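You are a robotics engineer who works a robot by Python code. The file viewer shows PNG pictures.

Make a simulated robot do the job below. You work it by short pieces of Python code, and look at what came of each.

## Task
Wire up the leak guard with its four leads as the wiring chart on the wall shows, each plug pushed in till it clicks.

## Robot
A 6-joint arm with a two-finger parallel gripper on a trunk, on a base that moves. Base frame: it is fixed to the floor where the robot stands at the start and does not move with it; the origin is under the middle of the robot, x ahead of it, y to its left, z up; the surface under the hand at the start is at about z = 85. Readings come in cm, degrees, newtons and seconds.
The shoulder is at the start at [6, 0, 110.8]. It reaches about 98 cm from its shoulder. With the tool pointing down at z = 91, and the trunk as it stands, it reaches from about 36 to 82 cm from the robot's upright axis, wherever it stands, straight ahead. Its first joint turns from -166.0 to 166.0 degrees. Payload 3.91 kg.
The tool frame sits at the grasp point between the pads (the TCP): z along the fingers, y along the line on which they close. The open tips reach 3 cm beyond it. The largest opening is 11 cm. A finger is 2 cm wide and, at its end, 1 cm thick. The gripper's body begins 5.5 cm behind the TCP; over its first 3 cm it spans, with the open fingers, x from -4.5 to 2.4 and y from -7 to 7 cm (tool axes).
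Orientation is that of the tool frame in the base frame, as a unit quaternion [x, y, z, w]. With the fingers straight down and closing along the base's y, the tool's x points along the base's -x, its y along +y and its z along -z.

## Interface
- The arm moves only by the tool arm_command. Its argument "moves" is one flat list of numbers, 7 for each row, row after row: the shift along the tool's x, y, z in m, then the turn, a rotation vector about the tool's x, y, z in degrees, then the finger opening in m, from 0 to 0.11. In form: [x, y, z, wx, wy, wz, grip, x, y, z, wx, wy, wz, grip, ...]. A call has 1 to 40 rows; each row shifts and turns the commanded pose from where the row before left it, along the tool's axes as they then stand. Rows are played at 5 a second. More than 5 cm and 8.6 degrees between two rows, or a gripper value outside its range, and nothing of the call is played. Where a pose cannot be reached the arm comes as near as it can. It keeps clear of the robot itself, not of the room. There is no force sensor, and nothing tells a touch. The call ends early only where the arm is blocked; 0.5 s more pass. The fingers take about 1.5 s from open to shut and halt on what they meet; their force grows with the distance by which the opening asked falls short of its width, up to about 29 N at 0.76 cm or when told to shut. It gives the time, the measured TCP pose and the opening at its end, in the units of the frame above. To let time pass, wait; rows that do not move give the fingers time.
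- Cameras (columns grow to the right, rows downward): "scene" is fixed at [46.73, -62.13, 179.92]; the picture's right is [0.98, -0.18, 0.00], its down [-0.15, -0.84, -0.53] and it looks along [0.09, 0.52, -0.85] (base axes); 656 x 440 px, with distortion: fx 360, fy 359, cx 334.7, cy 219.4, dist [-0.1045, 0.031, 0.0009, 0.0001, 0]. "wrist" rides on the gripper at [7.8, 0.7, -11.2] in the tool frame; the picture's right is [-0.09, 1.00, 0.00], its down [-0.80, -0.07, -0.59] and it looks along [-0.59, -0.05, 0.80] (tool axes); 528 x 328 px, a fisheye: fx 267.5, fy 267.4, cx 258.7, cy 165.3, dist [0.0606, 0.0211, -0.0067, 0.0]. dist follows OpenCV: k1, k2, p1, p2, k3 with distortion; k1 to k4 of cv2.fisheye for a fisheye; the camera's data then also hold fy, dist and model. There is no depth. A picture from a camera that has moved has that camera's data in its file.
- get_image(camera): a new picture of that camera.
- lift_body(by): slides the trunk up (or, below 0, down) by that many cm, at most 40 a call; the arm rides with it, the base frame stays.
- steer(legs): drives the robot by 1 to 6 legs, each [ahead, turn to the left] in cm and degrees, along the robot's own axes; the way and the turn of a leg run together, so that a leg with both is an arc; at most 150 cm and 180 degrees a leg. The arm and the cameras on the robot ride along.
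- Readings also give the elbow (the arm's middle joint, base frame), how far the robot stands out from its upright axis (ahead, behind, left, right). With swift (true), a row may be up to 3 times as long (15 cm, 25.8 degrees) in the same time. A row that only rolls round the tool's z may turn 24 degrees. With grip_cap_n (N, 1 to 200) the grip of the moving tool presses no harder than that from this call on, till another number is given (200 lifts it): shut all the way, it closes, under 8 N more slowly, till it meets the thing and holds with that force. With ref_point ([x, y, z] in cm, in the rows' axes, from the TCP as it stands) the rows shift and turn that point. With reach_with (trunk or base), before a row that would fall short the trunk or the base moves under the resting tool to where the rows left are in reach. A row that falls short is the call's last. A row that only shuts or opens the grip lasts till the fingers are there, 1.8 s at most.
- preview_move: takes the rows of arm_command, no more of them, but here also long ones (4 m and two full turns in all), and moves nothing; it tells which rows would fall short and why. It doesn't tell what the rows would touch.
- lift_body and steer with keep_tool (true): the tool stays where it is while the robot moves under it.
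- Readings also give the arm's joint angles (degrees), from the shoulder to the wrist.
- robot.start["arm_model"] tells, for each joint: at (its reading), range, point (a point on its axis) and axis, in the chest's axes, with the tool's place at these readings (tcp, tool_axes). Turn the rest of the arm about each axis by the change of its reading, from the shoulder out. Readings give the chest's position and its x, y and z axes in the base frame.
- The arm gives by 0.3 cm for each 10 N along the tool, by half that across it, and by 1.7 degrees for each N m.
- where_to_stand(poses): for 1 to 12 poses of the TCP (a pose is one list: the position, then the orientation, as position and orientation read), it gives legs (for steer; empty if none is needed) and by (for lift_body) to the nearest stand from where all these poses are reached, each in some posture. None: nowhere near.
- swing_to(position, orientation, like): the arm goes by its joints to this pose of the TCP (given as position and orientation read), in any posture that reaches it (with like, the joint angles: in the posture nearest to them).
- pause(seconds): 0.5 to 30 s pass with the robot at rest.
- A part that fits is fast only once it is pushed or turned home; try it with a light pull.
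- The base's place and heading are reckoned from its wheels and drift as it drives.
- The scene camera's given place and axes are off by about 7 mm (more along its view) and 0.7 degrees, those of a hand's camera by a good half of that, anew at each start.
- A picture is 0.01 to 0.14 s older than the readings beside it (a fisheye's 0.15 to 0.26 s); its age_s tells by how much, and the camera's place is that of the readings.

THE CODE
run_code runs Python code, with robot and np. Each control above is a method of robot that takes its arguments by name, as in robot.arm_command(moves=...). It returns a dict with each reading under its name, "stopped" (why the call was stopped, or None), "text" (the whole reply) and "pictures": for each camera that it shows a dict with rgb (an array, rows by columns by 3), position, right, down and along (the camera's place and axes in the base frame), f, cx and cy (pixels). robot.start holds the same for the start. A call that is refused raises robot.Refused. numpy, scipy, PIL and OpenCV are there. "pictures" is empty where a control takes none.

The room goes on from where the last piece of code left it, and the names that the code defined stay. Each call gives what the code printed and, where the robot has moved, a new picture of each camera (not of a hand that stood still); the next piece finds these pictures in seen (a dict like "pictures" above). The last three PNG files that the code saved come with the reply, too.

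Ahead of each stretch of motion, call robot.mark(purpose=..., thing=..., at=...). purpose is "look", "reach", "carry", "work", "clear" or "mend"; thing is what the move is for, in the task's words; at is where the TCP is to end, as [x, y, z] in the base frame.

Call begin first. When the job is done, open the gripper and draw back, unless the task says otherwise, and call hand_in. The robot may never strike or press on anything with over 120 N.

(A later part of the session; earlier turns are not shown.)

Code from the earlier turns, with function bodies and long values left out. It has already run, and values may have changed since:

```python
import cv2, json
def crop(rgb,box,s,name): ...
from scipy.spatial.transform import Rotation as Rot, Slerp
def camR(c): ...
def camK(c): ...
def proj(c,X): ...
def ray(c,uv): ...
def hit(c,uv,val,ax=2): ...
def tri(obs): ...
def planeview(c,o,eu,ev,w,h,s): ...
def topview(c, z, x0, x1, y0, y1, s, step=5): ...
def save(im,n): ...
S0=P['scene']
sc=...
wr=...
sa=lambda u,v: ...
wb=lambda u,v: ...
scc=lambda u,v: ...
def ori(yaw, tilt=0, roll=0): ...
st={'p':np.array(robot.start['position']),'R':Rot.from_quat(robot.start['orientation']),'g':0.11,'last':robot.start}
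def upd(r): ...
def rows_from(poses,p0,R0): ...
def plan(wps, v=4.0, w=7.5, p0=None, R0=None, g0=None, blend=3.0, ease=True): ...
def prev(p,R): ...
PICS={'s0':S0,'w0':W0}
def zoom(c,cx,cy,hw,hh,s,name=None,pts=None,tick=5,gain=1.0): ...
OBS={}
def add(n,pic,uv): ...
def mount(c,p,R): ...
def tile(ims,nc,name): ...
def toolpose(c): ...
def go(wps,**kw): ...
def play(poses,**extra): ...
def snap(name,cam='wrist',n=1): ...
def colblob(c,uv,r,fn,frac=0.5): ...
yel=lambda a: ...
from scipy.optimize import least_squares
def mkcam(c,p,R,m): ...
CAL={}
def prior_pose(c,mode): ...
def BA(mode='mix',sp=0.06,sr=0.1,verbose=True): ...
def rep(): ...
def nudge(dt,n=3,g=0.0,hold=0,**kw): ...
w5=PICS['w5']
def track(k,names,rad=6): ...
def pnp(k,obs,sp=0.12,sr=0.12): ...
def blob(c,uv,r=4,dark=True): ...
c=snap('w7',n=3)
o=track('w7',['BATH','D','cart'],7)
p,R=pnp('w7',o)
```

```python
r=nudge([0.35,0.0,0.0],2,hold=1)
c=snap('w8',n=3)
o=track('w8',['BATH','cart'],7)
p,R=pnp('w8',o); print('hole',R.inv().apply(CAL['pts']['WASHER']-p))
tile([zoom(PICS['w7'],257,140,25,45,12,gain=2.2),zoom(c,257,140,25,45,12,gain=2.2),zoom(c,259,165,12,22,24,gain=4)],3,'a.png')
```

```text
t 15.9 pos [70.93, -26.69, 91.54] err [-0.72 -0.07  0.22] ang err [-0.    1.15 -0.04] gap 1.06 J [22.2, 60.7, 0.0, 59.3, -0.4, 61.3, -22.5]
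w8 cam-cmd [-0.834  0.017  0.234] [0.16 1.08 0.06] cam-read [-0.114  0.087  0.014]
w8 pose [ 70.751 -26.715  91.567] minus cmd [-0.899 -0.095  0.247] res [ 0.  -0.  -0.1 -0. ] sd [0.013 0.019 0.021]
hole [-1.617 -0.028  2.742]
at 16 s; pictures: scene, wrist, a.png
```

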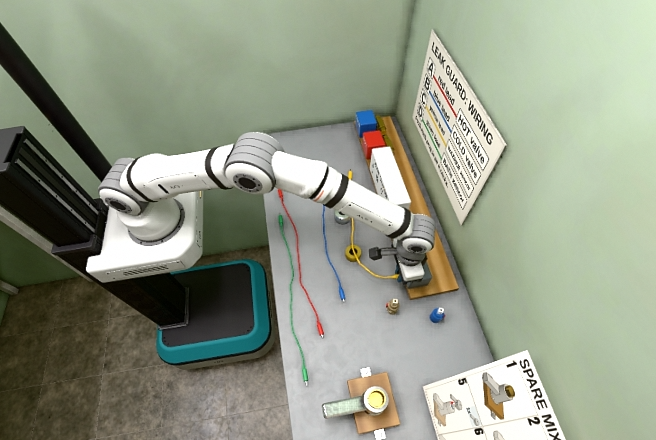

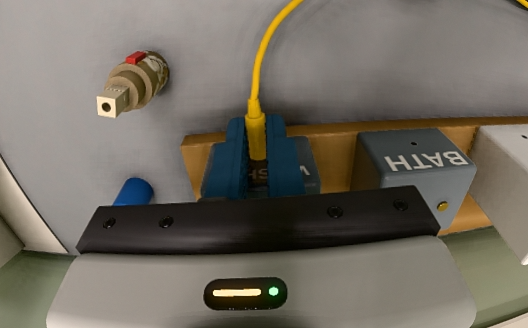

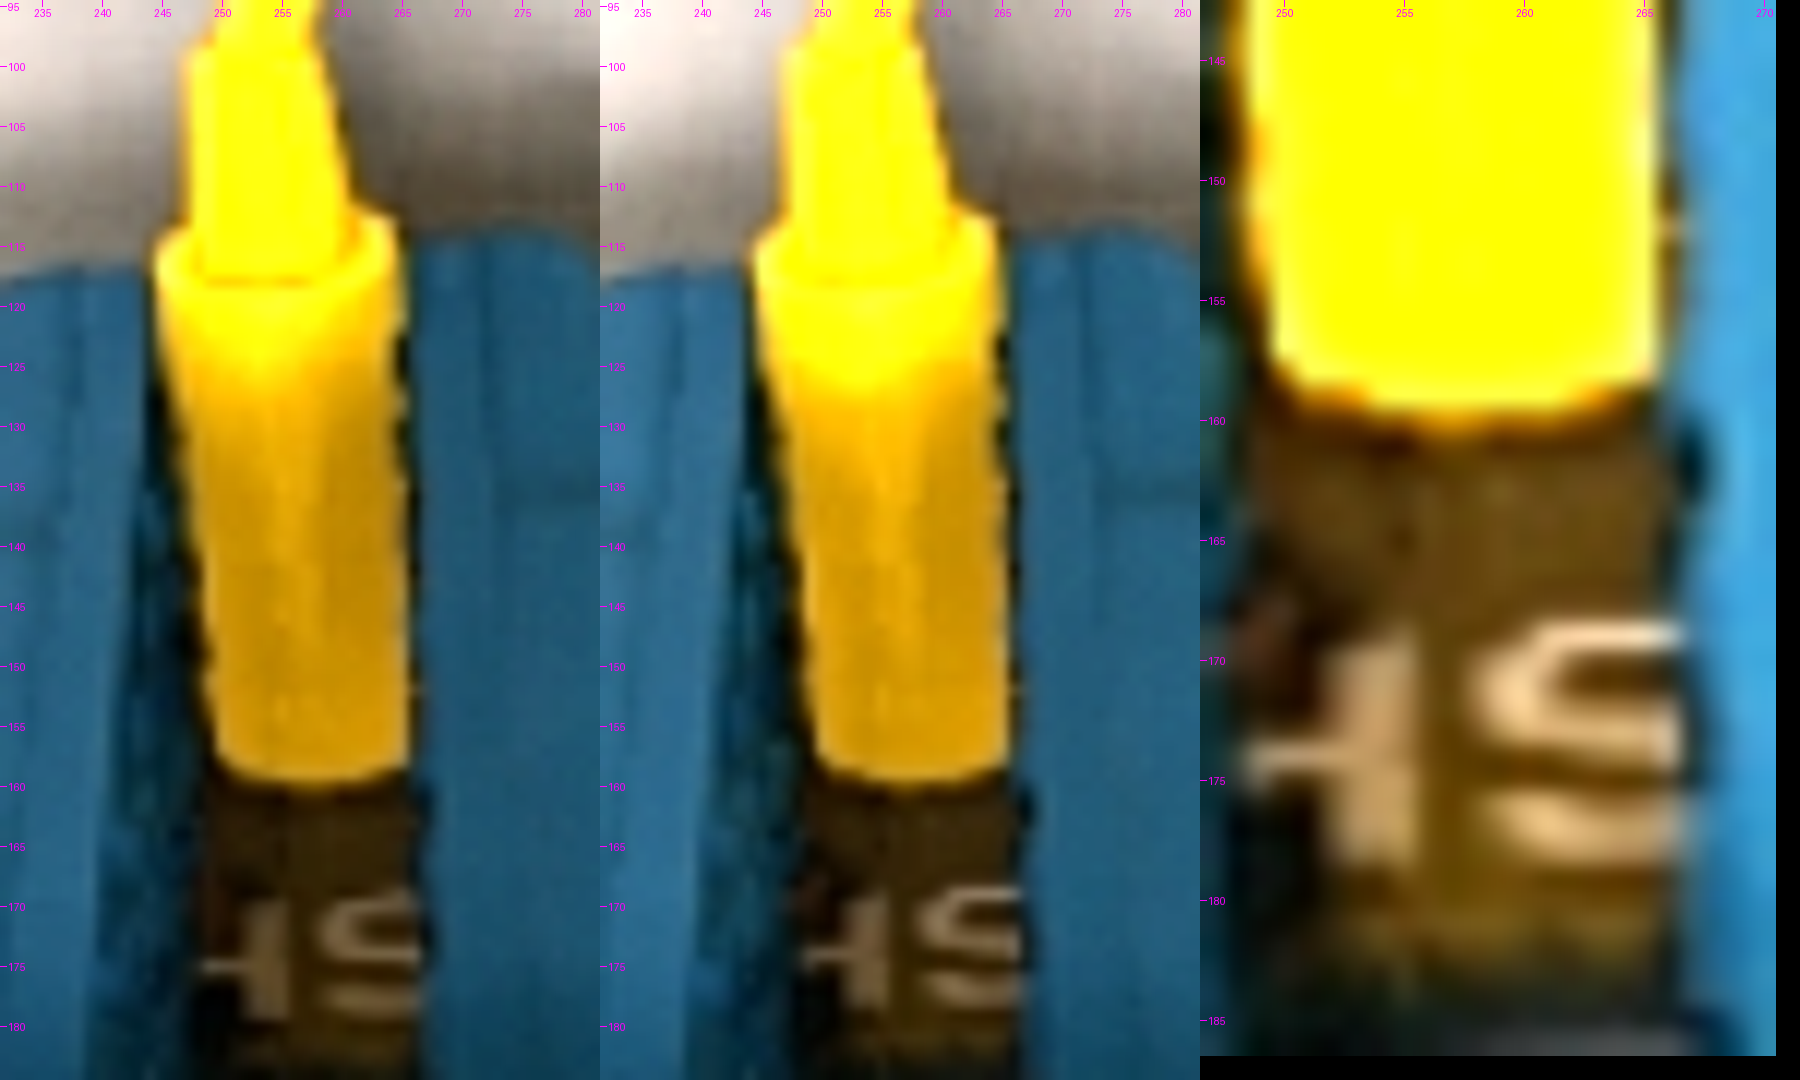

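```python
robot.mark(purpose='work',thing='light pull on the yellow plug in WASHER socket',at=[70.1,-26.65,91.5])
r=nudge([-0.8,-0.03,0.12],2)
r=nudge([-0.75,0,0],3,grip_cap_n=3)
c=snap('w9',n=3)
o=track('w9',['BATH','cart'],7)
p,R=pnp('w9',o); print('hole',R.inv().apply(CAL['pts']['WASHER']-p))
tile([zoom(PICS['w8'],257,140,25,45,12,gain=2.2),zoom(c,257,140,25,45,12,gain=2.2),zoom(c,259,165,12,22,24,gain=4)],3,'a.png')
```

```text
t 16.6 pos [70.88, -26.68, 91.5] err [ 0.03 -0.03  0.06] ang err [-0.12  0.11 -0.16] gap 1.09 J [22.3, 59.5, 0.0, 61.5, -0.2, 59.2, -22.7]
t 17.6 pos [70.11, -26.66, 91.38] err [ 0.01 -0.01 -0.06] ang err [-0.23 -0.34 -0.27] gap 1.17 J [22.5, 58.1, 0.0, 64.3, -0.1, 57.1, -22.8]
w9 cam-cmd [-0.004  0.035  0.018] [-0.27 -0.47 -0.15] cam-read [-0.014  0.045  0.078]
w9 pose [ 70.269 -26.697  91.452] minus cmd [ 0.169 -0.047  0.012] res [-0.  -0.   0.   0.1] sd [0.013 0.019 0.02 ]
hole [-2.05  -0.035  2.657]
at 18 s; pictures: scene, wrist, a.png
```

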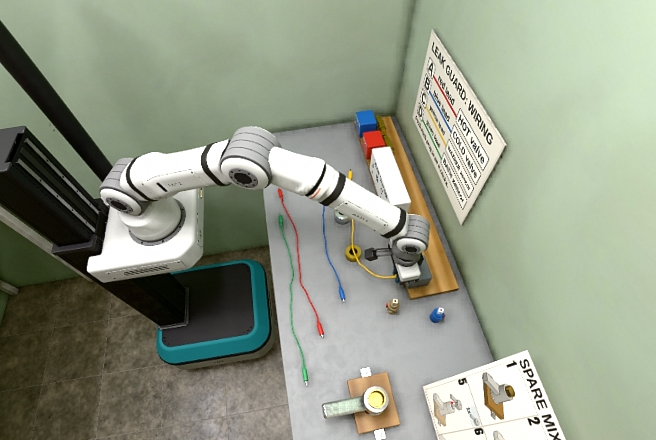

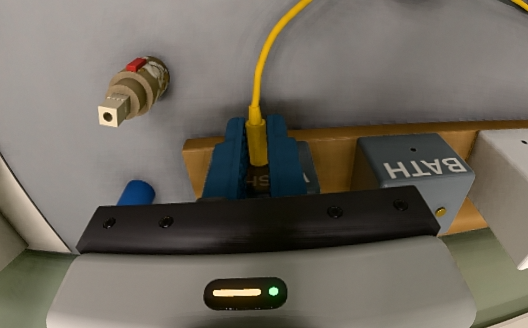

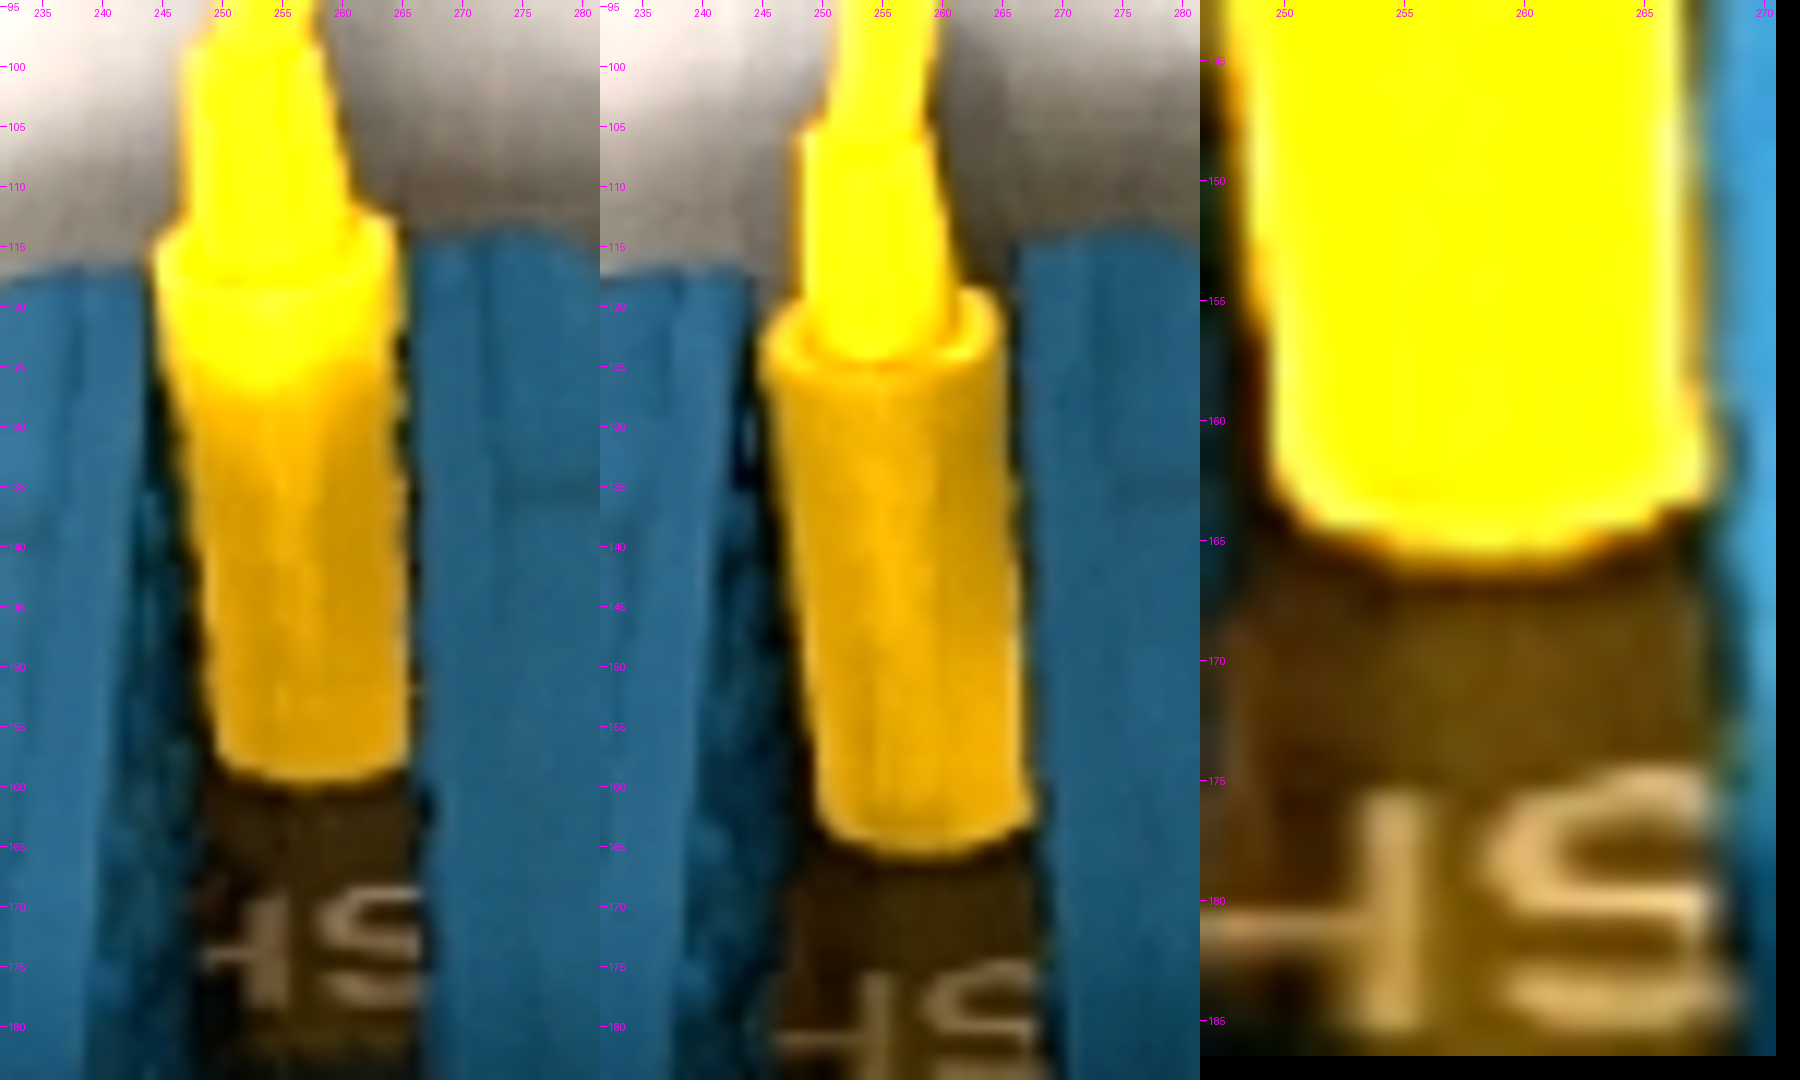

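```python
s=snap('s2','scene',n=3)
SP={'nut':blob(S0,(352.6,251.6),6),'cart':blob(S0,scc(228,908),2),'scr1':scc(316,267),'scr2':scc(343,352),'A':sa(292,650),'C':sa(365,872),'yF':scc(111,485),'yB':scc(90,400)}
print(SP)
def scam(x,c=S0):
    A=Rot.from_rotvec(x[3:],degrees=True).as_matrix()@camR(S0)
    return dict(c,position=S0['position']+x[:3],right=A[0],down=A[1],along=A[2])
X=np.array([CAL['pts'][n] for n in SP]);U=np.array(list(SP.values()))
# add far points seen in the first wrist picture (plug centres on the table)
w0c=CAL['cams']['w0']
for k in sc: X=np.r_[X,[hit(w0c,np.array(wr[k])-.5,85.35)]]; U=np.r_[U,[np.array(sc[k])-.5]]
o=least_squares(lambda x:np.r_[x[:3]/0.7,x[3:]/0.7,((proj(scam(x),X)-U)/0.5).ravel()],np.zeros(6),loss='soft_l1'); SX=o.x; print(SX,np.round(o.fun[6:].reshape(-1,2)*.5,1).tolist())
print(X[8:])
save(topview(scam(SX,s),85.35,35,85,-40,40,16),'a.png')
```

```text
{'nut': array([352.702, 250.985]), 'cart': array([395.   , 300.604]), 'scr1': array([404.611, 229.167]), 'scr2': array([407.611, 238.611]), 'A': array([371.944, 171.722]), 'C': array([380.056, 196.389]), 'yF': array([381.833, 253.389]), 'yB': array([379.5  , 243.944])}
[ 0.15   0.481 -0.604 -0.11   0.128 -0.149] [[0.2, 0.3], [-0.0, 0.3], [-0.1, -0.0], [-0.1, -0.4], [0.2, 0.2], [0.1, 0.1], [-0.1, -0.3], [-0.0, 1.1], [0.3, 0.3], [0.3, 0.3], [0.0, -0.5], [-0.1, -0.4], [-0.7, -0.4], [-0.2, -0.1], [0.0, -0.1], [0.0, 0.1]]
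[[ 41.777 -46.884  85.35 ]
 [ 40.537  -0.574  85.35 ]
 [ 47.275 -36.264  85.35 ]
 [ 41.349   9.718  85.35 ]
 [ 54.498 -27.673  85.35 ]
 [ 52.153  18.445  85.35 ]
 [ 68.465 -16.24   85.35 ]
 [ 67.418  29.942  85.35 ]]
at 18 s; pictures: a.png
```

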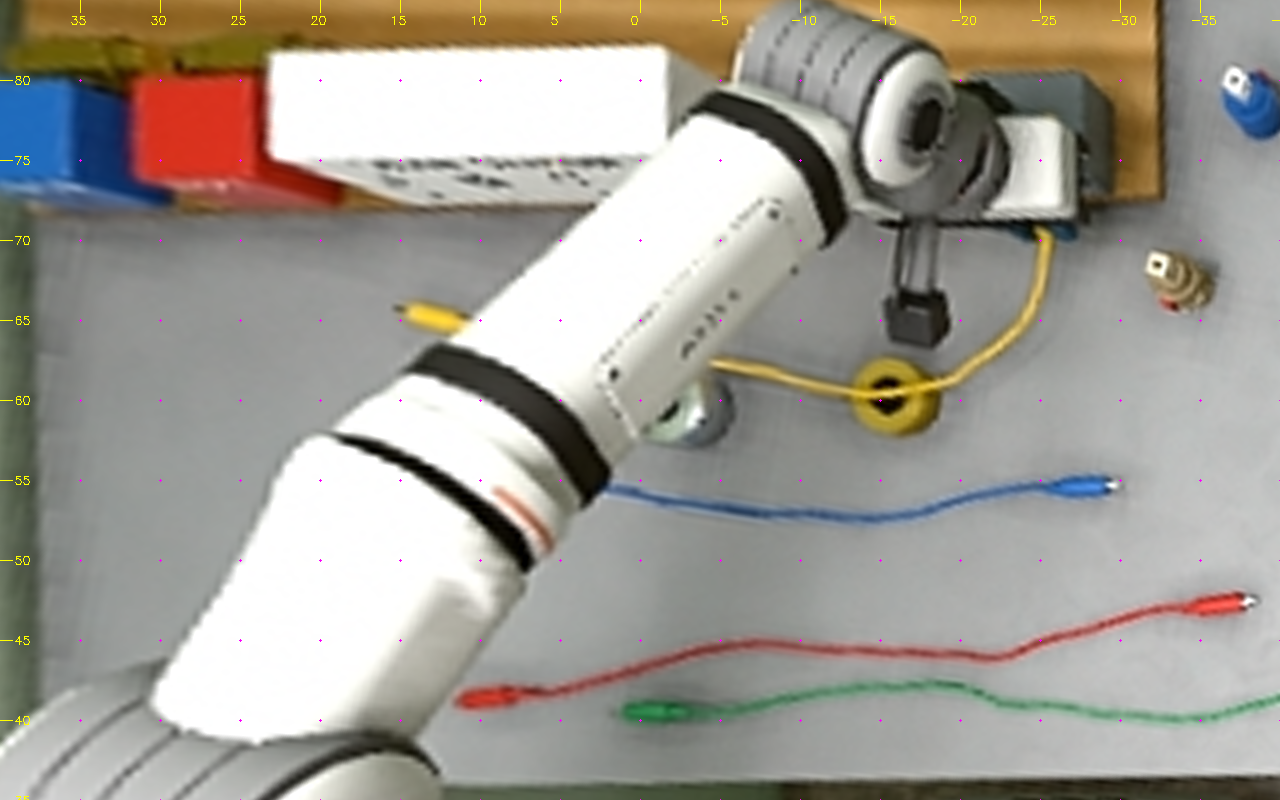

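```python
ct=CAL['ct']
for n,uv in dict(blackLL=(99.5,206),blackLU=(77,247),blackRL=(414.5,185.5),blackRU=(440,229),blackR3=(436,235),whiteL=(80,254),whiteL2=(50,305),whiteR=(437,237),whiteR2=(474,300),mid=(260,197),mid2=(260,250)).items():
    print(n,hit(ct,np.array(uv,float),2.4,0),hit(ct,np.array(uv,float),2.1,0))
sC=scam(SX,s)
p,R=CAL['poses']['w2']
# body outline over the scene picture at the first grip
s3=seen['scene']
zoom(sC,405,262,45,40,11,'a.png',pts=proj(sC,st['p']+st['R'].apply([[x,y,z] for x in(-2.4,2.4) for y in(-6,-7) for z in(-5.5,-8.5)])))
zoom(sC,352,176,20,20,20,'b.png')
zoom(PICS['w9'],420,240,100,85,5,'c.png',tick=10)
```

```text
blackLL [ 2.4   -5.11  -5.562] [ 2.1   -5.434 -5.246]
blackLU [ 2.4   -5.095 -7.32 ] [ 2.1   -5.418 -7.101]
blackRL [ 2.4    5.274 -5.564] [ 2.1    5.518 -5.248]
blackRU [ 2.4    5.237 -7.371] [ 2.1    5.479 -7.155]
blackR3 [ 2.4    5.018 -7.543] [ 2.1    5.248 -7.336]
whiteL [ 2.4   -4.842 -7.566] [ 2.1   -5.152 -7.36 ]
whiteL2 [ 2.4   -5.026 -9.247] [ 2.1   -5.345 -9.133]
whiteR [ 2.4    5.015 -7.611] [ 2.1    5.244 -7.408]
whiteR2 [ 2.4    5.127 -9.497] [ 2.1    5.363 -9.397]
mid [ 2.4    0.379 -5.49 ] [ 2.1    0.354 -5.171]
mid2 [ 2.4    0.369 -7.411] [ 2.1    0.344 -7.197]
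at 18 s; pictures: a.png, b.png, c.png
```

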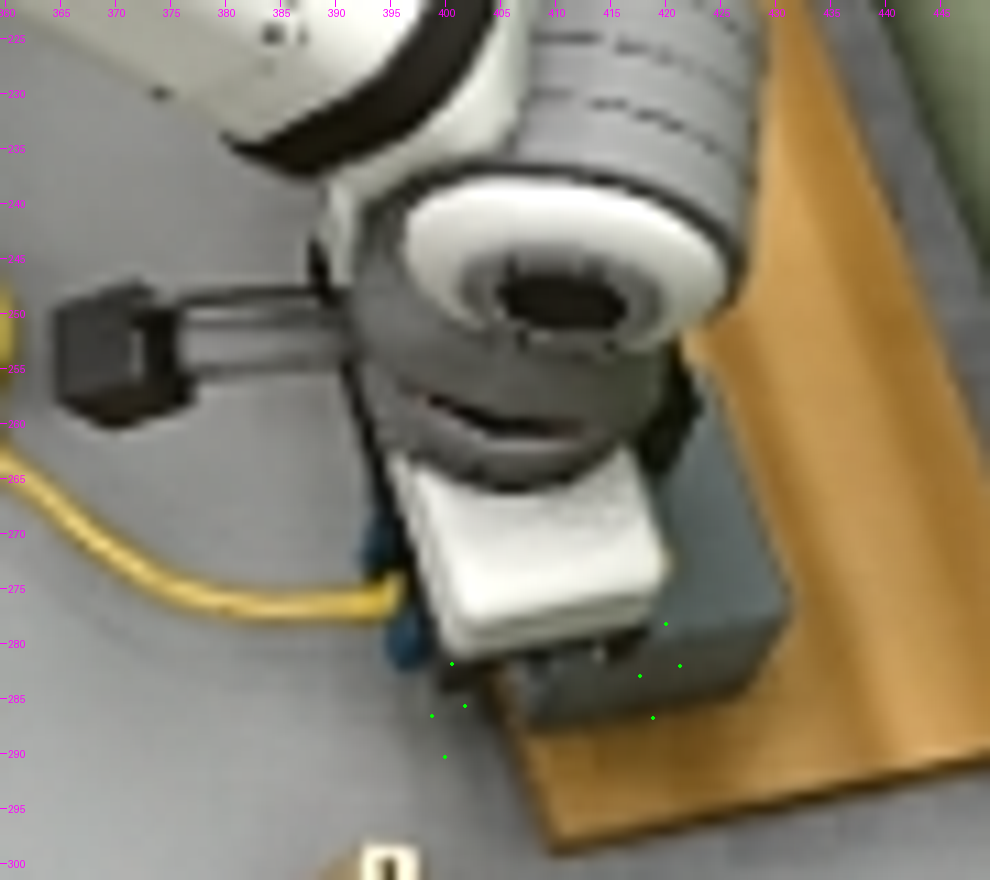

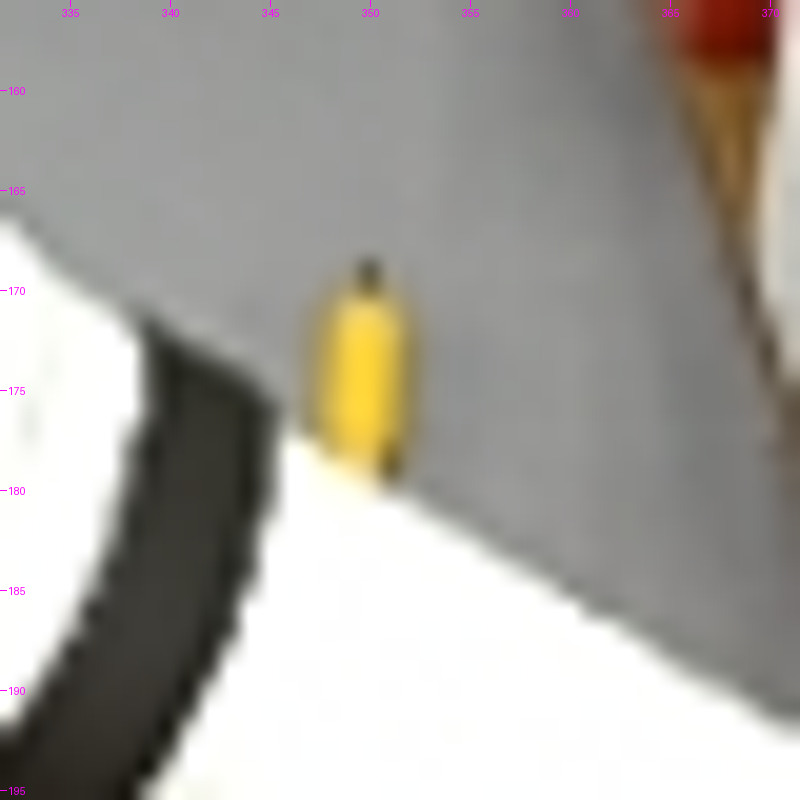

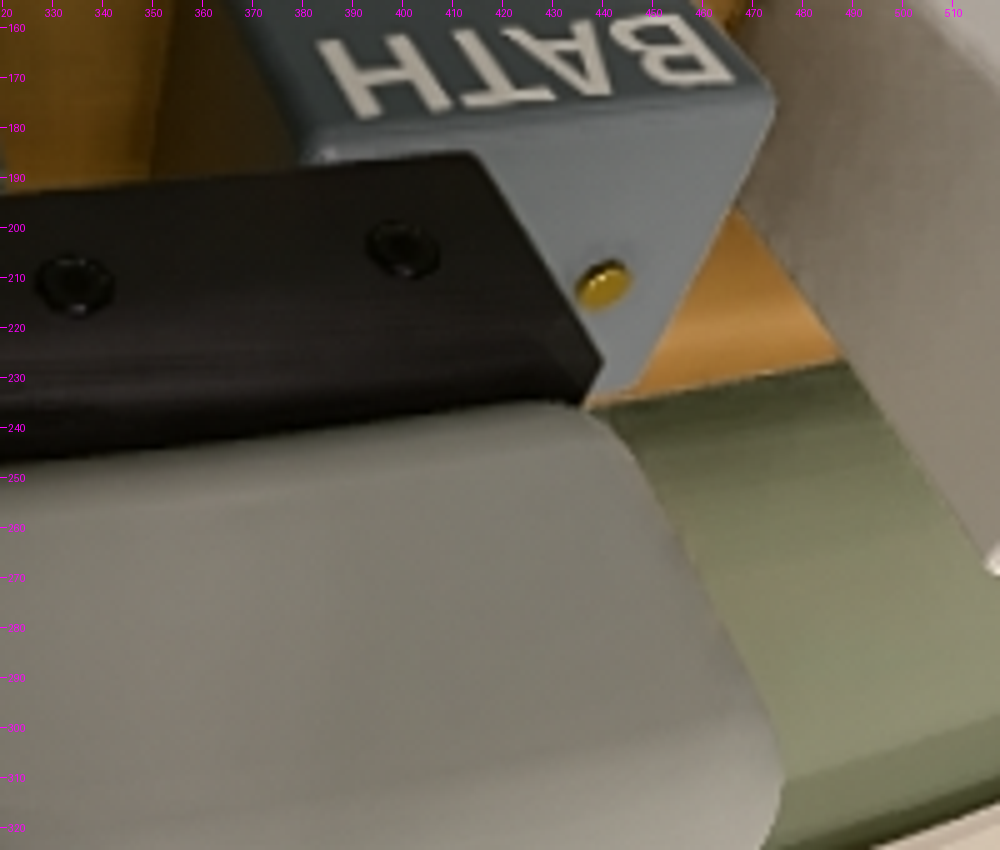

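```python
print(CAL['poses']['w3'][0])
ZAX=85.29
def dirv(yaw): return np.array([np.cos(np.radians(yaw)),np.sin(np.radians(yaw)),0])
def grasp_pose(F,yaw,tilt,back=1.62,depth=2.5):
    R=ori(yaw,tilt); G=np.array([F[0],F[1],ZAX])-back*dirv(yaw)
    return G-depth*R.apply([0,0,1]),R
F=hit(sC,np.array([349.9,171.3]),ZAX); B=hit(sC,np.array([349.2,177.8]),ZAX); print(F,B,np.degrees(np.arctan2(*(F-B)[1::-1])))
Gp,Gr=grasp_pose(F,78,10)
robot.mark(purpose='clear',thing='yellow plug in WASHER socket',at=[68.5,-26,96])
r=play([(st['cp'],st['cR'],0.028)],grip_cap_n=200)
p0=st['cp'].copy()
poses=plan([(p0+[-0.6,0,3.5],st['cR'],0.028),((66,-20,98),ori(12,2),0.028),((63.5,8,98),ori(72,9),0.028),(Gp+[0,0,4.2],Gr,0.028)],p0=st['cp'],R0=st['cR'],v=4.2)
robot.mark(purpose='reach',thing='yellow lead, second plug',at=list(map(float,Gp)))
r=play(poses)
c=snap('w10',n=3)
crop(c['rgb'],(0,0,528,240),3,'a.png')
```

```text
[ 68.256 -16.075  87.965]
[65.532 14.258 85.29 ] [64.738 11.552 85.29 ] 73.65288212965929
t 18.1 pos [69.92, -26.62, 91.37] err [-0.18  0.03 -0.07] ang err [-0.23  0.34 -0.16] gap 2.77 J [22.5, 58.3, 0.0, 64.0, -0.3, 57.7, -22.7]
t 21.7 pos [65.16, 12.53, 91.96] err [0.055 0.281 0.008] ang err [-0.02  0.23  0.04] gap 2.77 J [-8.9, 45.0, 0.0, 91.5, 14.3, 41.0, -79.8]
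w10 cam-cmd [-0.019  0.266 -0.107] [0.03 0.2  0.07] cam-read [-0.074 -0.014 -0.115]
at 22 s; pictures: scene, wrist, a.png
```

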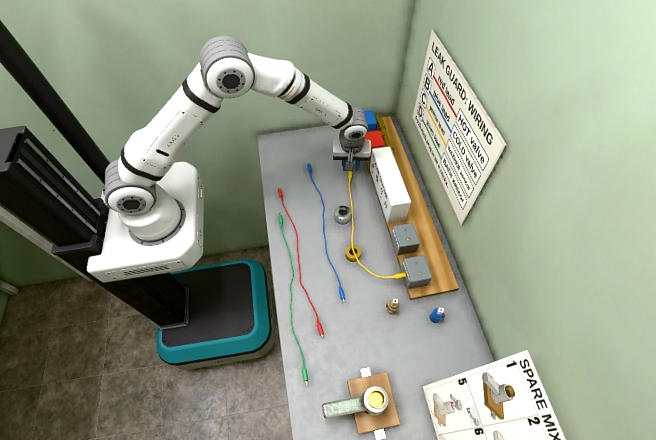

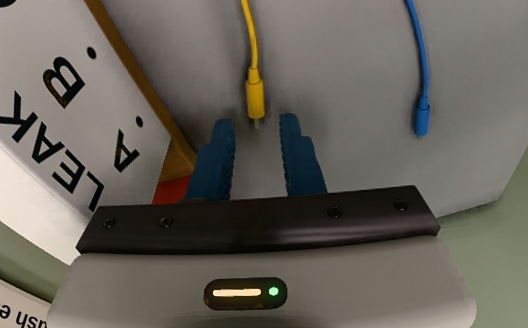

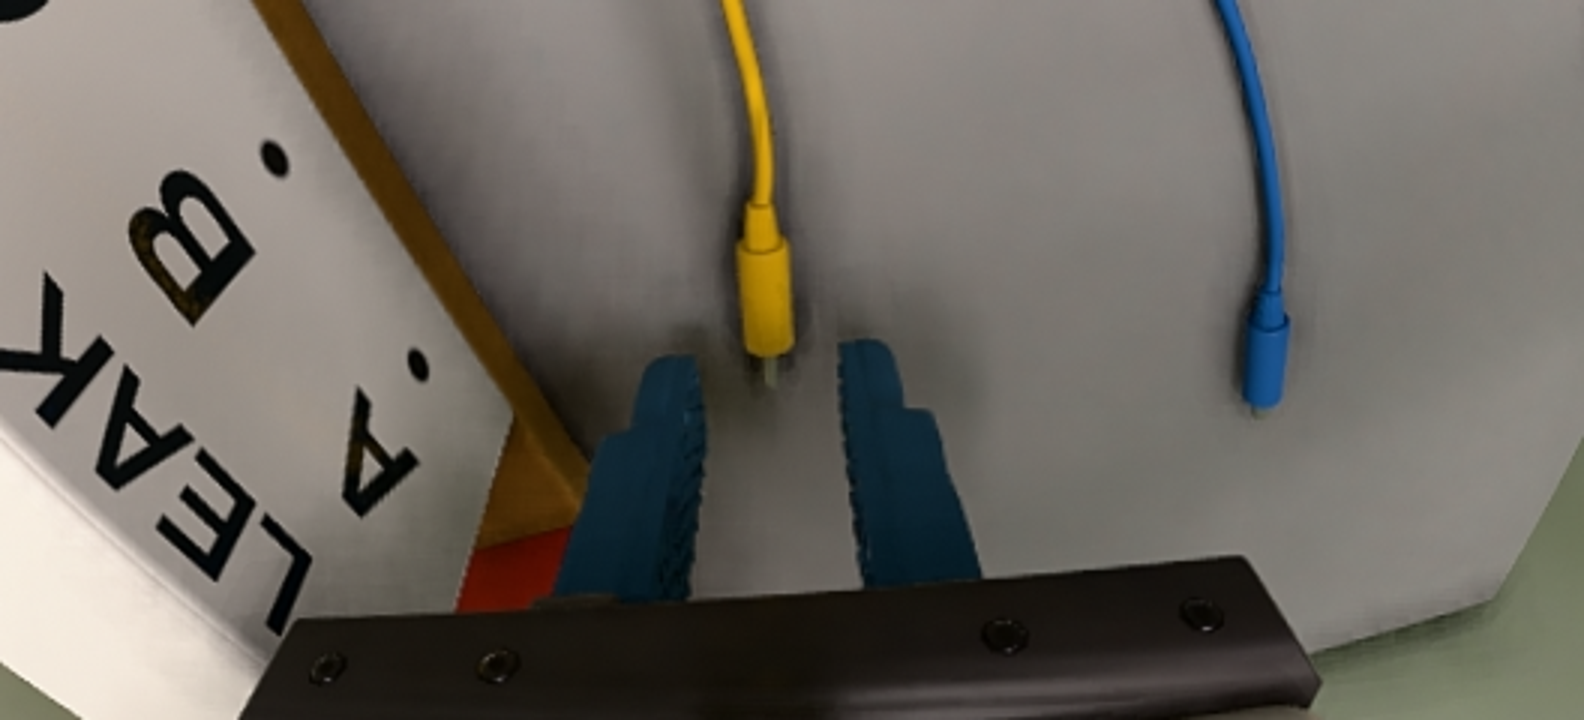

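```python
from scipy.optimize import minimize
def colscore(rgb,col):
    a=rgb.astype(float); r,g,b=a[...,0],a[...,1],a[...,2]; s=r+g+b+15
    if col=='y': v=(np.minimum(r,g*1.2)-b)/s; lo,hi=0.12,0.32
    if col=='r': v=(r-np.maximum(g,b))/s; lo,hi=0.10,0.40
    if col=='g': v=(g-np.maximum(r,b))/s; lo,hi=0.03,0.20
    if col=='b': v=(b-(r+g)/2)/s; lo,hi=0.05,0.35
    return np.clip((v-lo)/(hi-lo),0,1)
PR,PL=0.58,2.72
def circ(C,d,r,n=24):
    u=np.cross(d,[0.01,0.02,1.]);u/=np.linalg.norm(u);v=np.cross(d,u);a=np.linspace(0,2*np.pi,n,endpoint=False)
    return C+r*(np.cos(a)[:,None]*u+np.sin(a)[:,None]*v)
def plugpolys(cam,F,d):
    out=[]
    for a,ra,b,rb in [(0,PR,PL,PR),(PL,0.38,PL+1.03,0.29),(PL+1.03,0.2,PL+1.8,0.2)]:
        uv=proj(cam,np.r_[circ(F-a*d,d,ra),circ(F-b*d,d,rb)]).astype(np.float32)
        out.append(cv2.convexHull(uv)[:,0])
    return out
def softmask(polys,X,Y):
    m=np.zeros(X.shape)
    for p in polys:
        q=np.roll(p,-1,0); e=q-p; n=np.c_[e[:,1],-e[:,0]]; n/=np.linalg.norm(n,axis=1)[:,None]+1e-9
        if ((p.mean(0)-p[0])@n[0])>0: n=-n
        sd=(X[...,None]*n[:,0]+Y[...,None]*n[:,1]-(p*n).sum(1)).max(-1)
        m=np.maximum(m,np.clip(0.5-sd/1.6,0,1))
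    return m
def fitplug(cam,col,fn,x0,scale,name=None,wfn=None,zs=12,sc_=None):
    # fn(x)->(F,d)
    S=colscore(cam['rgb'],col) if sc_ is None else sc_; x=np.array(x0,float)
    for blur in (2.5,0):
        F,d=fn(x); uv=np.concatenate(plugpolys(cam,F,d)); a=np.maximum(np.floor(uv.min(0)-14),0).astype(int); b=np.minimum(np.ceil(uv.max(0)+14),np.array(S.shape[::-1])-1).astype(int)
        Y,X=np.mgrid[a[1]:b[1],a[0]:b[0]]; T=S[Y,X]; Wt=np.ones(T.shape) if wfn is None else wfn(X,Y)
        g=(lambda m:cv2.GaussianBlur(m,(0,0),blur)) if blur else (lambda m:m)
        f=lambda x:((g(softmask(plugpolys(cam,*fn(x)),X,Y))-g(T))*Wt).ravel()
        x=least_squares(f,x,x_scale=scale,diff_step=None,loss='soft_l1',f_scale=0.3,jac=lambda x:np.stack([(f(x+np.eye(len(x))[i]*scale[i]*.1)-f(x-np.eye(len(x))[i]*scale[i]*.1))/(.2*scale[i]) for i in range(len(x))],1)).x
    F,d=fn(x); polys=plugpolys(cam,F,d); uv=np.concatenate(polys); m=(uv.min(0)+uv.max(0))/2
    im=zoom(cam,m[0],m[1]+6,30,48,zs,pts=np.r_[uv,proj(cam,F+np.outer([0,1.41],d))],gain=1.6)
    if name: im.save(name)
    return x,im
def curcam(k,obs=None):
    c=PICS[k]; p,R=pnp(k,obs) if obs else prior_pose(c,'mix'); return mkcam(c,p,R,CAL['m']),p,R
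def tableplug(cam,col,F,yaw,name='a.png'):
    x,im=fitplug(cam,col,lambda x:(np.array([x[0],x[1],ZAX]),dirv(x[2])),[F[0],F[1],yaw],[0.2,0.2,4],name); print('plug front',x[:2],'yaw',x[2]); return np.array([x[0],x[1],ZAX]),x[2]
o=track('w10',['A','B'],9); print(o)
for n in o: add(n,'w10',o[n])
add('yF','w3',OBS['yF']['w3'])
BA('mix',sp=0.09,sr=0.1)
# check the model on the first plug, then fit this one
tableplug(CAL['cams']['w2'],'y',(68.4,-17.6),-90,'b.png')
F,yaw=tableplug(CAL['cams']['w10'],'y',F,77)
```

```text
{'A': array([138.952, 121.325]), 'B': array([91.107, 52.579])}
mix cost 11.2 mount [ 0.114  0.078 -0.194  0.023 -0.081 -0.199] sd [0.053 0.04  0.071 0.142 0.119 0.132]
 sock line [72.06  -0.01  88.821] sd [0.085 0.003 0.117]
w0 nut(-0.1,0.0) yF(0.3,0.2) yB(0.0,-0.3) washBLF(-0.0,0.1) washBRF(-0.0,0.2) cart(-0.1,0.3) COLD(0.0,0.2) HOT(-0.0,-0.2) A(0.2,0.1) BATH(-0.1,0.0) WASHER(-0.1,-0.2)
w1 scr1(-0.0,-0.2) scr2(0.0,-0.3) nut(-0.0,0.1) yF(-0.3,-0.1) yB(0.2,0.1) yS(0.2,-0.2) washBLF(0.0,-0.1) washBRF(0.0,-0.1) A(-0.0,0.0) B(-0.0,-0.0) C(-0.0,-0.0) D(-0.0,0.0) BATH(0.0,0.0) WASHER(0.1,0.1)
w10 A(0.0,-0.1) B(-0.0,0.0)
w2 scr1(0.1,-0.0) scr2(0.1,0.1) nut(-0.1,-0.2) yF(-0.0,-0.3) yB(-0.1,0.3) yS(0.1,0.1)
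w3 scr1(0.0,0.1) nut(-0.1,0.1) yF(4.1,0.2) yB(3.8,-0.2)
w4 cart(-0.0,-0.0) D(0.0,0.0) BATH(-0.1,-0.1) WASHER(0.1,0.0)
w5 cart(0.0,-0.0) D(0.0,0.0) BATH(0.1,0.0) WASHER(-0.1,-0.1)
fing [[-0.5, -0.4], [-0.0, 0.4], [0.0, 0.4], [-0.6, -0.5], [0.8, 0.0], [-0.7, 0.2], [1.0, -0.0], [-0.4, 0.3]]
  scr1 [ 75.066 -14.671  92.23 ];  scr2 [ 75.099 -17.649  92.22 ];  nut [ 60.127 -16.145  86.726];  yF [ 68.467 -17.607  85.422];  yB [ 68.472 -14.896  85.361];  yS [ 68.411 -13.862  85.495];  washBLF [ 72.496 -23.328  86.669];  washBRF [ 72.202 -29.891  86.915];  cart [ 67.143 -34.198  91.168];  COLD [71.748 31.57  88.819];  HOT [71.856 21.041 88.823];  A [71.964  9.984 88.822];  B [72.01   4.946 88.82 ];  C [72.062 -0.099 88.822];  D [72.109 -5.126 88.818];  BATH [ 72.219 -16.179  88.821];  WASHER [ 72.323 -26.718  88.824];
{'w0': [-0.0, -0.04, 0.02, 0.0, -0.01, -0.03], 'w1': [0.05, 0.03, -0.05, -0.02, -0.0, 0.05], 'w10': [-0.01, -0.03, -0.02, -0.0, 0.0, -0.0], 'w2': [0.04, 0.06, 0.01, 0.01, -0.01, -0.02], 'w3': [0.03, -0.04, 0.07, 0.0, -0.0, -0.0], 'w4': [0.02, 0.03, -0.03, -0.0, 0.0, -0.0], 'w5': [-0.2, -0.01, 0.0, 0.04, 0.0, -0.0]}
plug front [ 68.478 -17.473] yaw -90.38376001323894
plug front [65.67  14.175] yaw 73.9160676685323
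at 22 s; pictures: b.png, a.png
```

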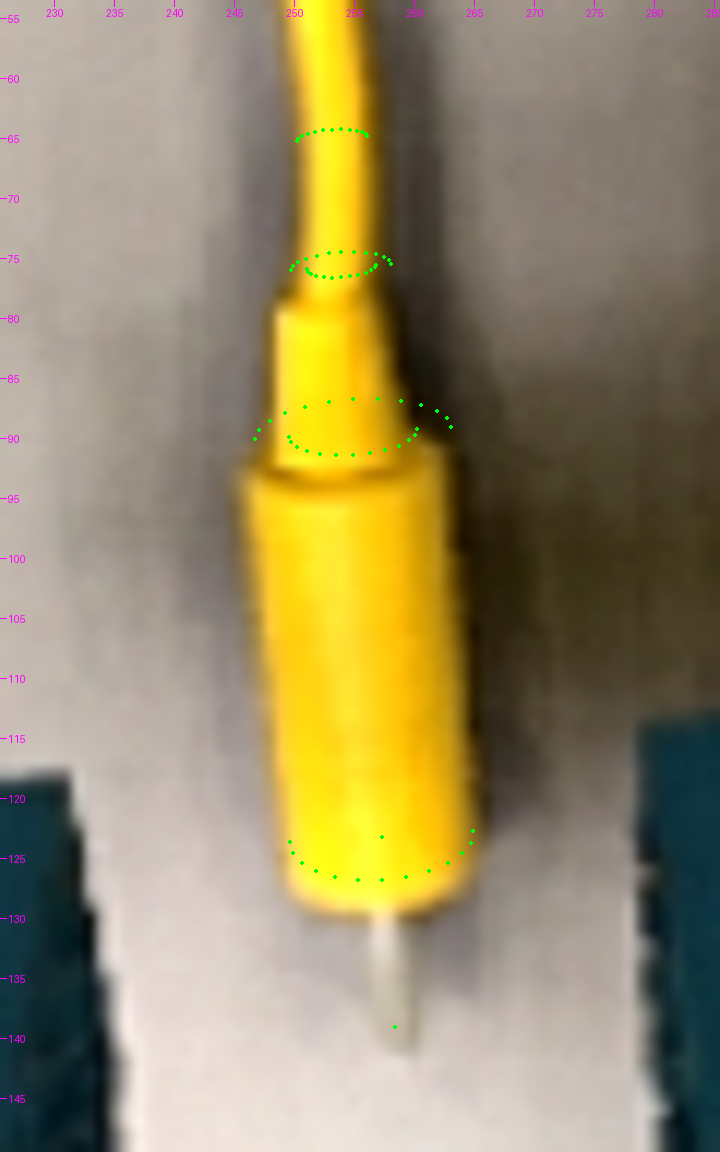

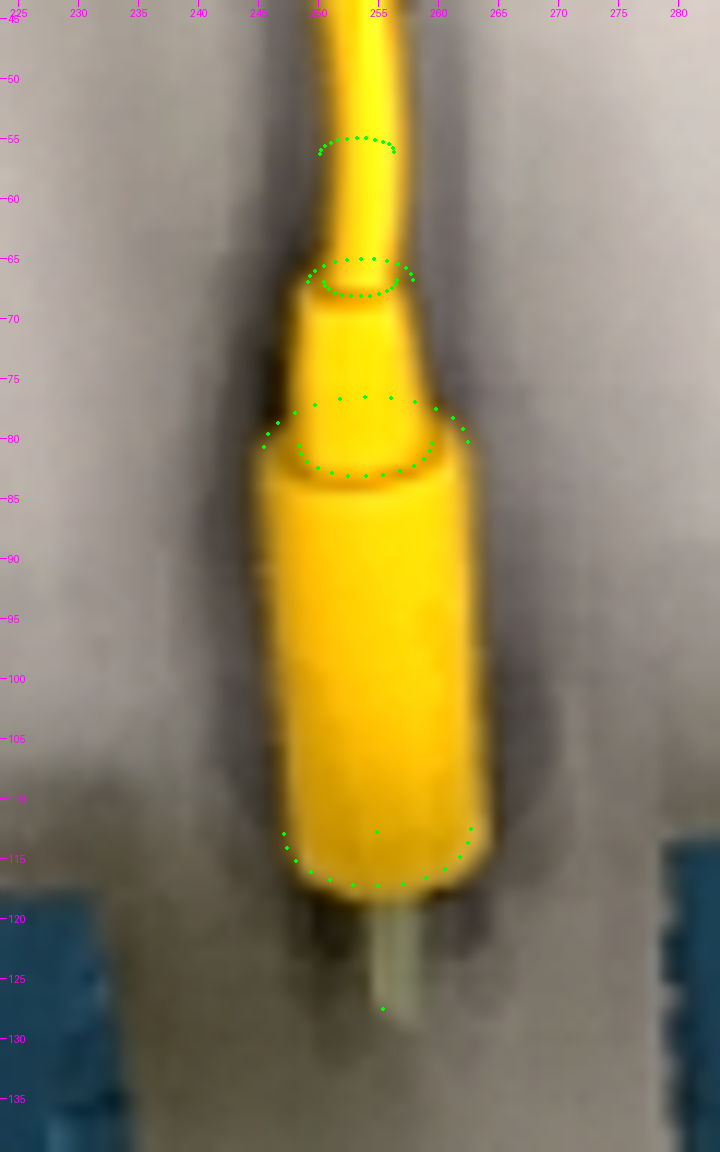

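```python
def chroma(rgb,col):
    a=rgb.astype(float); r,g,b=a[...,0],a[...,1],a[...,2]
    return {'y':(r+g)/2-b,'r':r-(g+b)/2,'g':g-(r+b)/2,'b':b-(r+g)/2}[col]
def score(cam,col,F,d):
    v=chroma(cam['rgb'],col); m=proj(cam,F-1.3*d).round().astype(int)
    ref=np.percentile(v[max(m[1]-14,0):m[1]+15,max(m[0]-14,0):m[0]+15],85)
    return np.clip((v/ref-0.2)/0.5,0,1)
def tableplug(cam,col,F,yaw,name='a.png'):
    S=score(cam,col,np.array([F[0],F[1],ZAX]),dirv(yaw))
    x,im=fitplug(cam,col,lambda x:(np.array([x[0],x[1],ZAX]),dirv(x[2])),[F[0],F[1],yaw],[0.2,0.2,4],name,sc_=S); print('plug front',x[:2],'yaw',x[2]); return np.array([x[0],x[1],ZAX]),x[2]
ZAX=85.32
tableplug(CAL['cams']['w2'],'y',(68.4,-17.6),-90,'b.png')
F,yaw=tableplug(CAL['cams']['w10'],'y',F,77)
```

```text
plug front [ 68.432 -17.678] yaw -89.98293558017842
plug front [65.627 14.201] yaw 74.64728789591847
at 22 s; pictures: b.png, a.png
```

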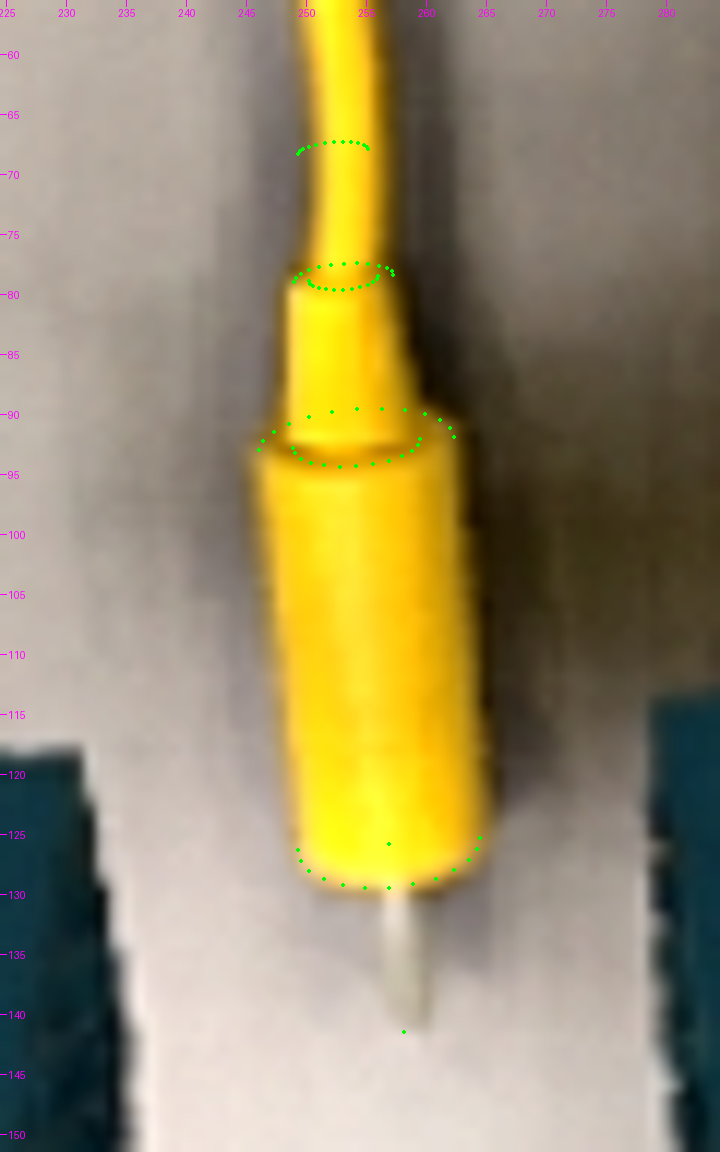

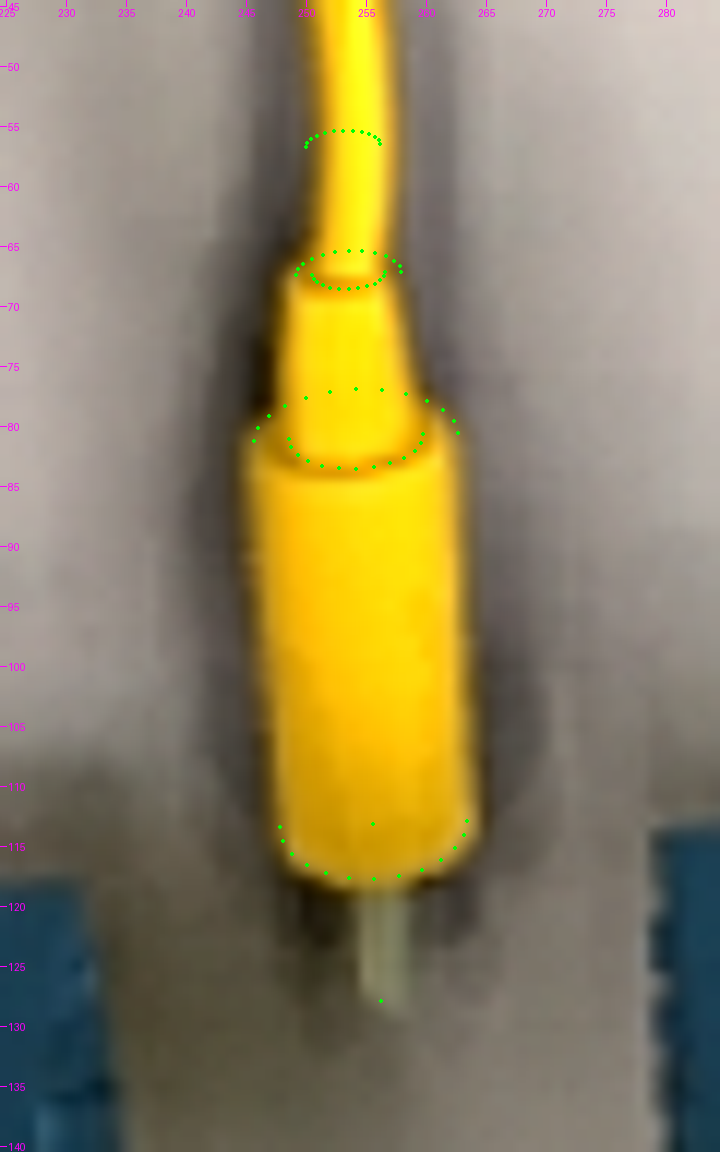

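```python
def do_grasp(F,yaw,tilt,k,off=(0,0,0),back=1.62):
    Gp,Gr=grasp_pose(F,yaw,tilt,back=back); Gp=Gp+np.array(off)
    go([(Gp,Gr,0.026)],v=2.0)
    play([(Gp,Gr,0.0)],grip_cap_n=200)
    return snap(k,n=3)
c=do_grasp(F,yaw,10,'w11',off=(0.05,-0.08,0))
o=track('w11',['A','B'],9); print(o)
cam,p,R=curcam('w11',o)
def inhand(k,col,p,R,name='a.png'):
    # plug level at table height at the moment of the grip
    cam=mkcam(PICS[k],p,R,CAL['m']); yaw0=np.degrees(np.arctan2(*R.apply([-1,0,0])[1::-1])); d=dirv(yaw0)
    G=p+R.apply([0,0,1])*(p[2]-ZAX)/(-R.apply([0,0,1])[2]); F0=G+1.6*d
    S=score(cam,col,F0,d)
    x,im=fitplug(cam,col,lambda x:(np.array([x[0],x[1],ZAX]),dirv(x[2])),[F0[0],F0[1],yaw0],[0.2,0.2,4],name,sc_=S)
    Ft=R.inv().apply(np.array([x[0],x[1],ZAX])-p); dt=R.inv().apply(dirv(x[2])); print('in hand F',Ft,'d',dt); return Ft,dt
Ft,dt=inhand('w11','y',p,R)
inhand('w3','y',*CAL['poses']['w3'],'b.png')
```

```text
t 23.1 pos [65.11, 12.35, 88.11] err [-0.023  0.21   0.328] ang err [-0.09 -0.02 -0.15] gap 2.62 J [-8.8, 48.5, 0.0, 92.0, 15.4, 36.4, -77.9]
t 23.9 pos [65.07, 12.35, 88.11] err [-0.063  0.21   0.328] ang err [-0.09 -0.   -0.31] gap 1.06 J [-8.8, 48.5, 0.0, 92.0, 15.4, 36.4, -77.8]
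w11 cam-cmd [0.019 0.275 0.373] [-0.05  0.12 -0.17] cam-read [0.082 0.065 0.045]
{'A': array([122.737, 173.585]), 'B': array([ 55.638, 104.384])}
w11 pose [65.056 12.242 88.115] minus cmd [-0.078  0.101  0.333] res [-0.   0.1  0.  -0.1] sd [0.037 0.02  0.035]
in hand F [-1.435 -0.066  3.09 ] d [-0.985 -0.023  0.173]
in hand F [-1.58  -0.083  2.653] d [-1.    -0.031  0.   ]
at 24 s; pictures: scene, wrist, a.png, b.png
```

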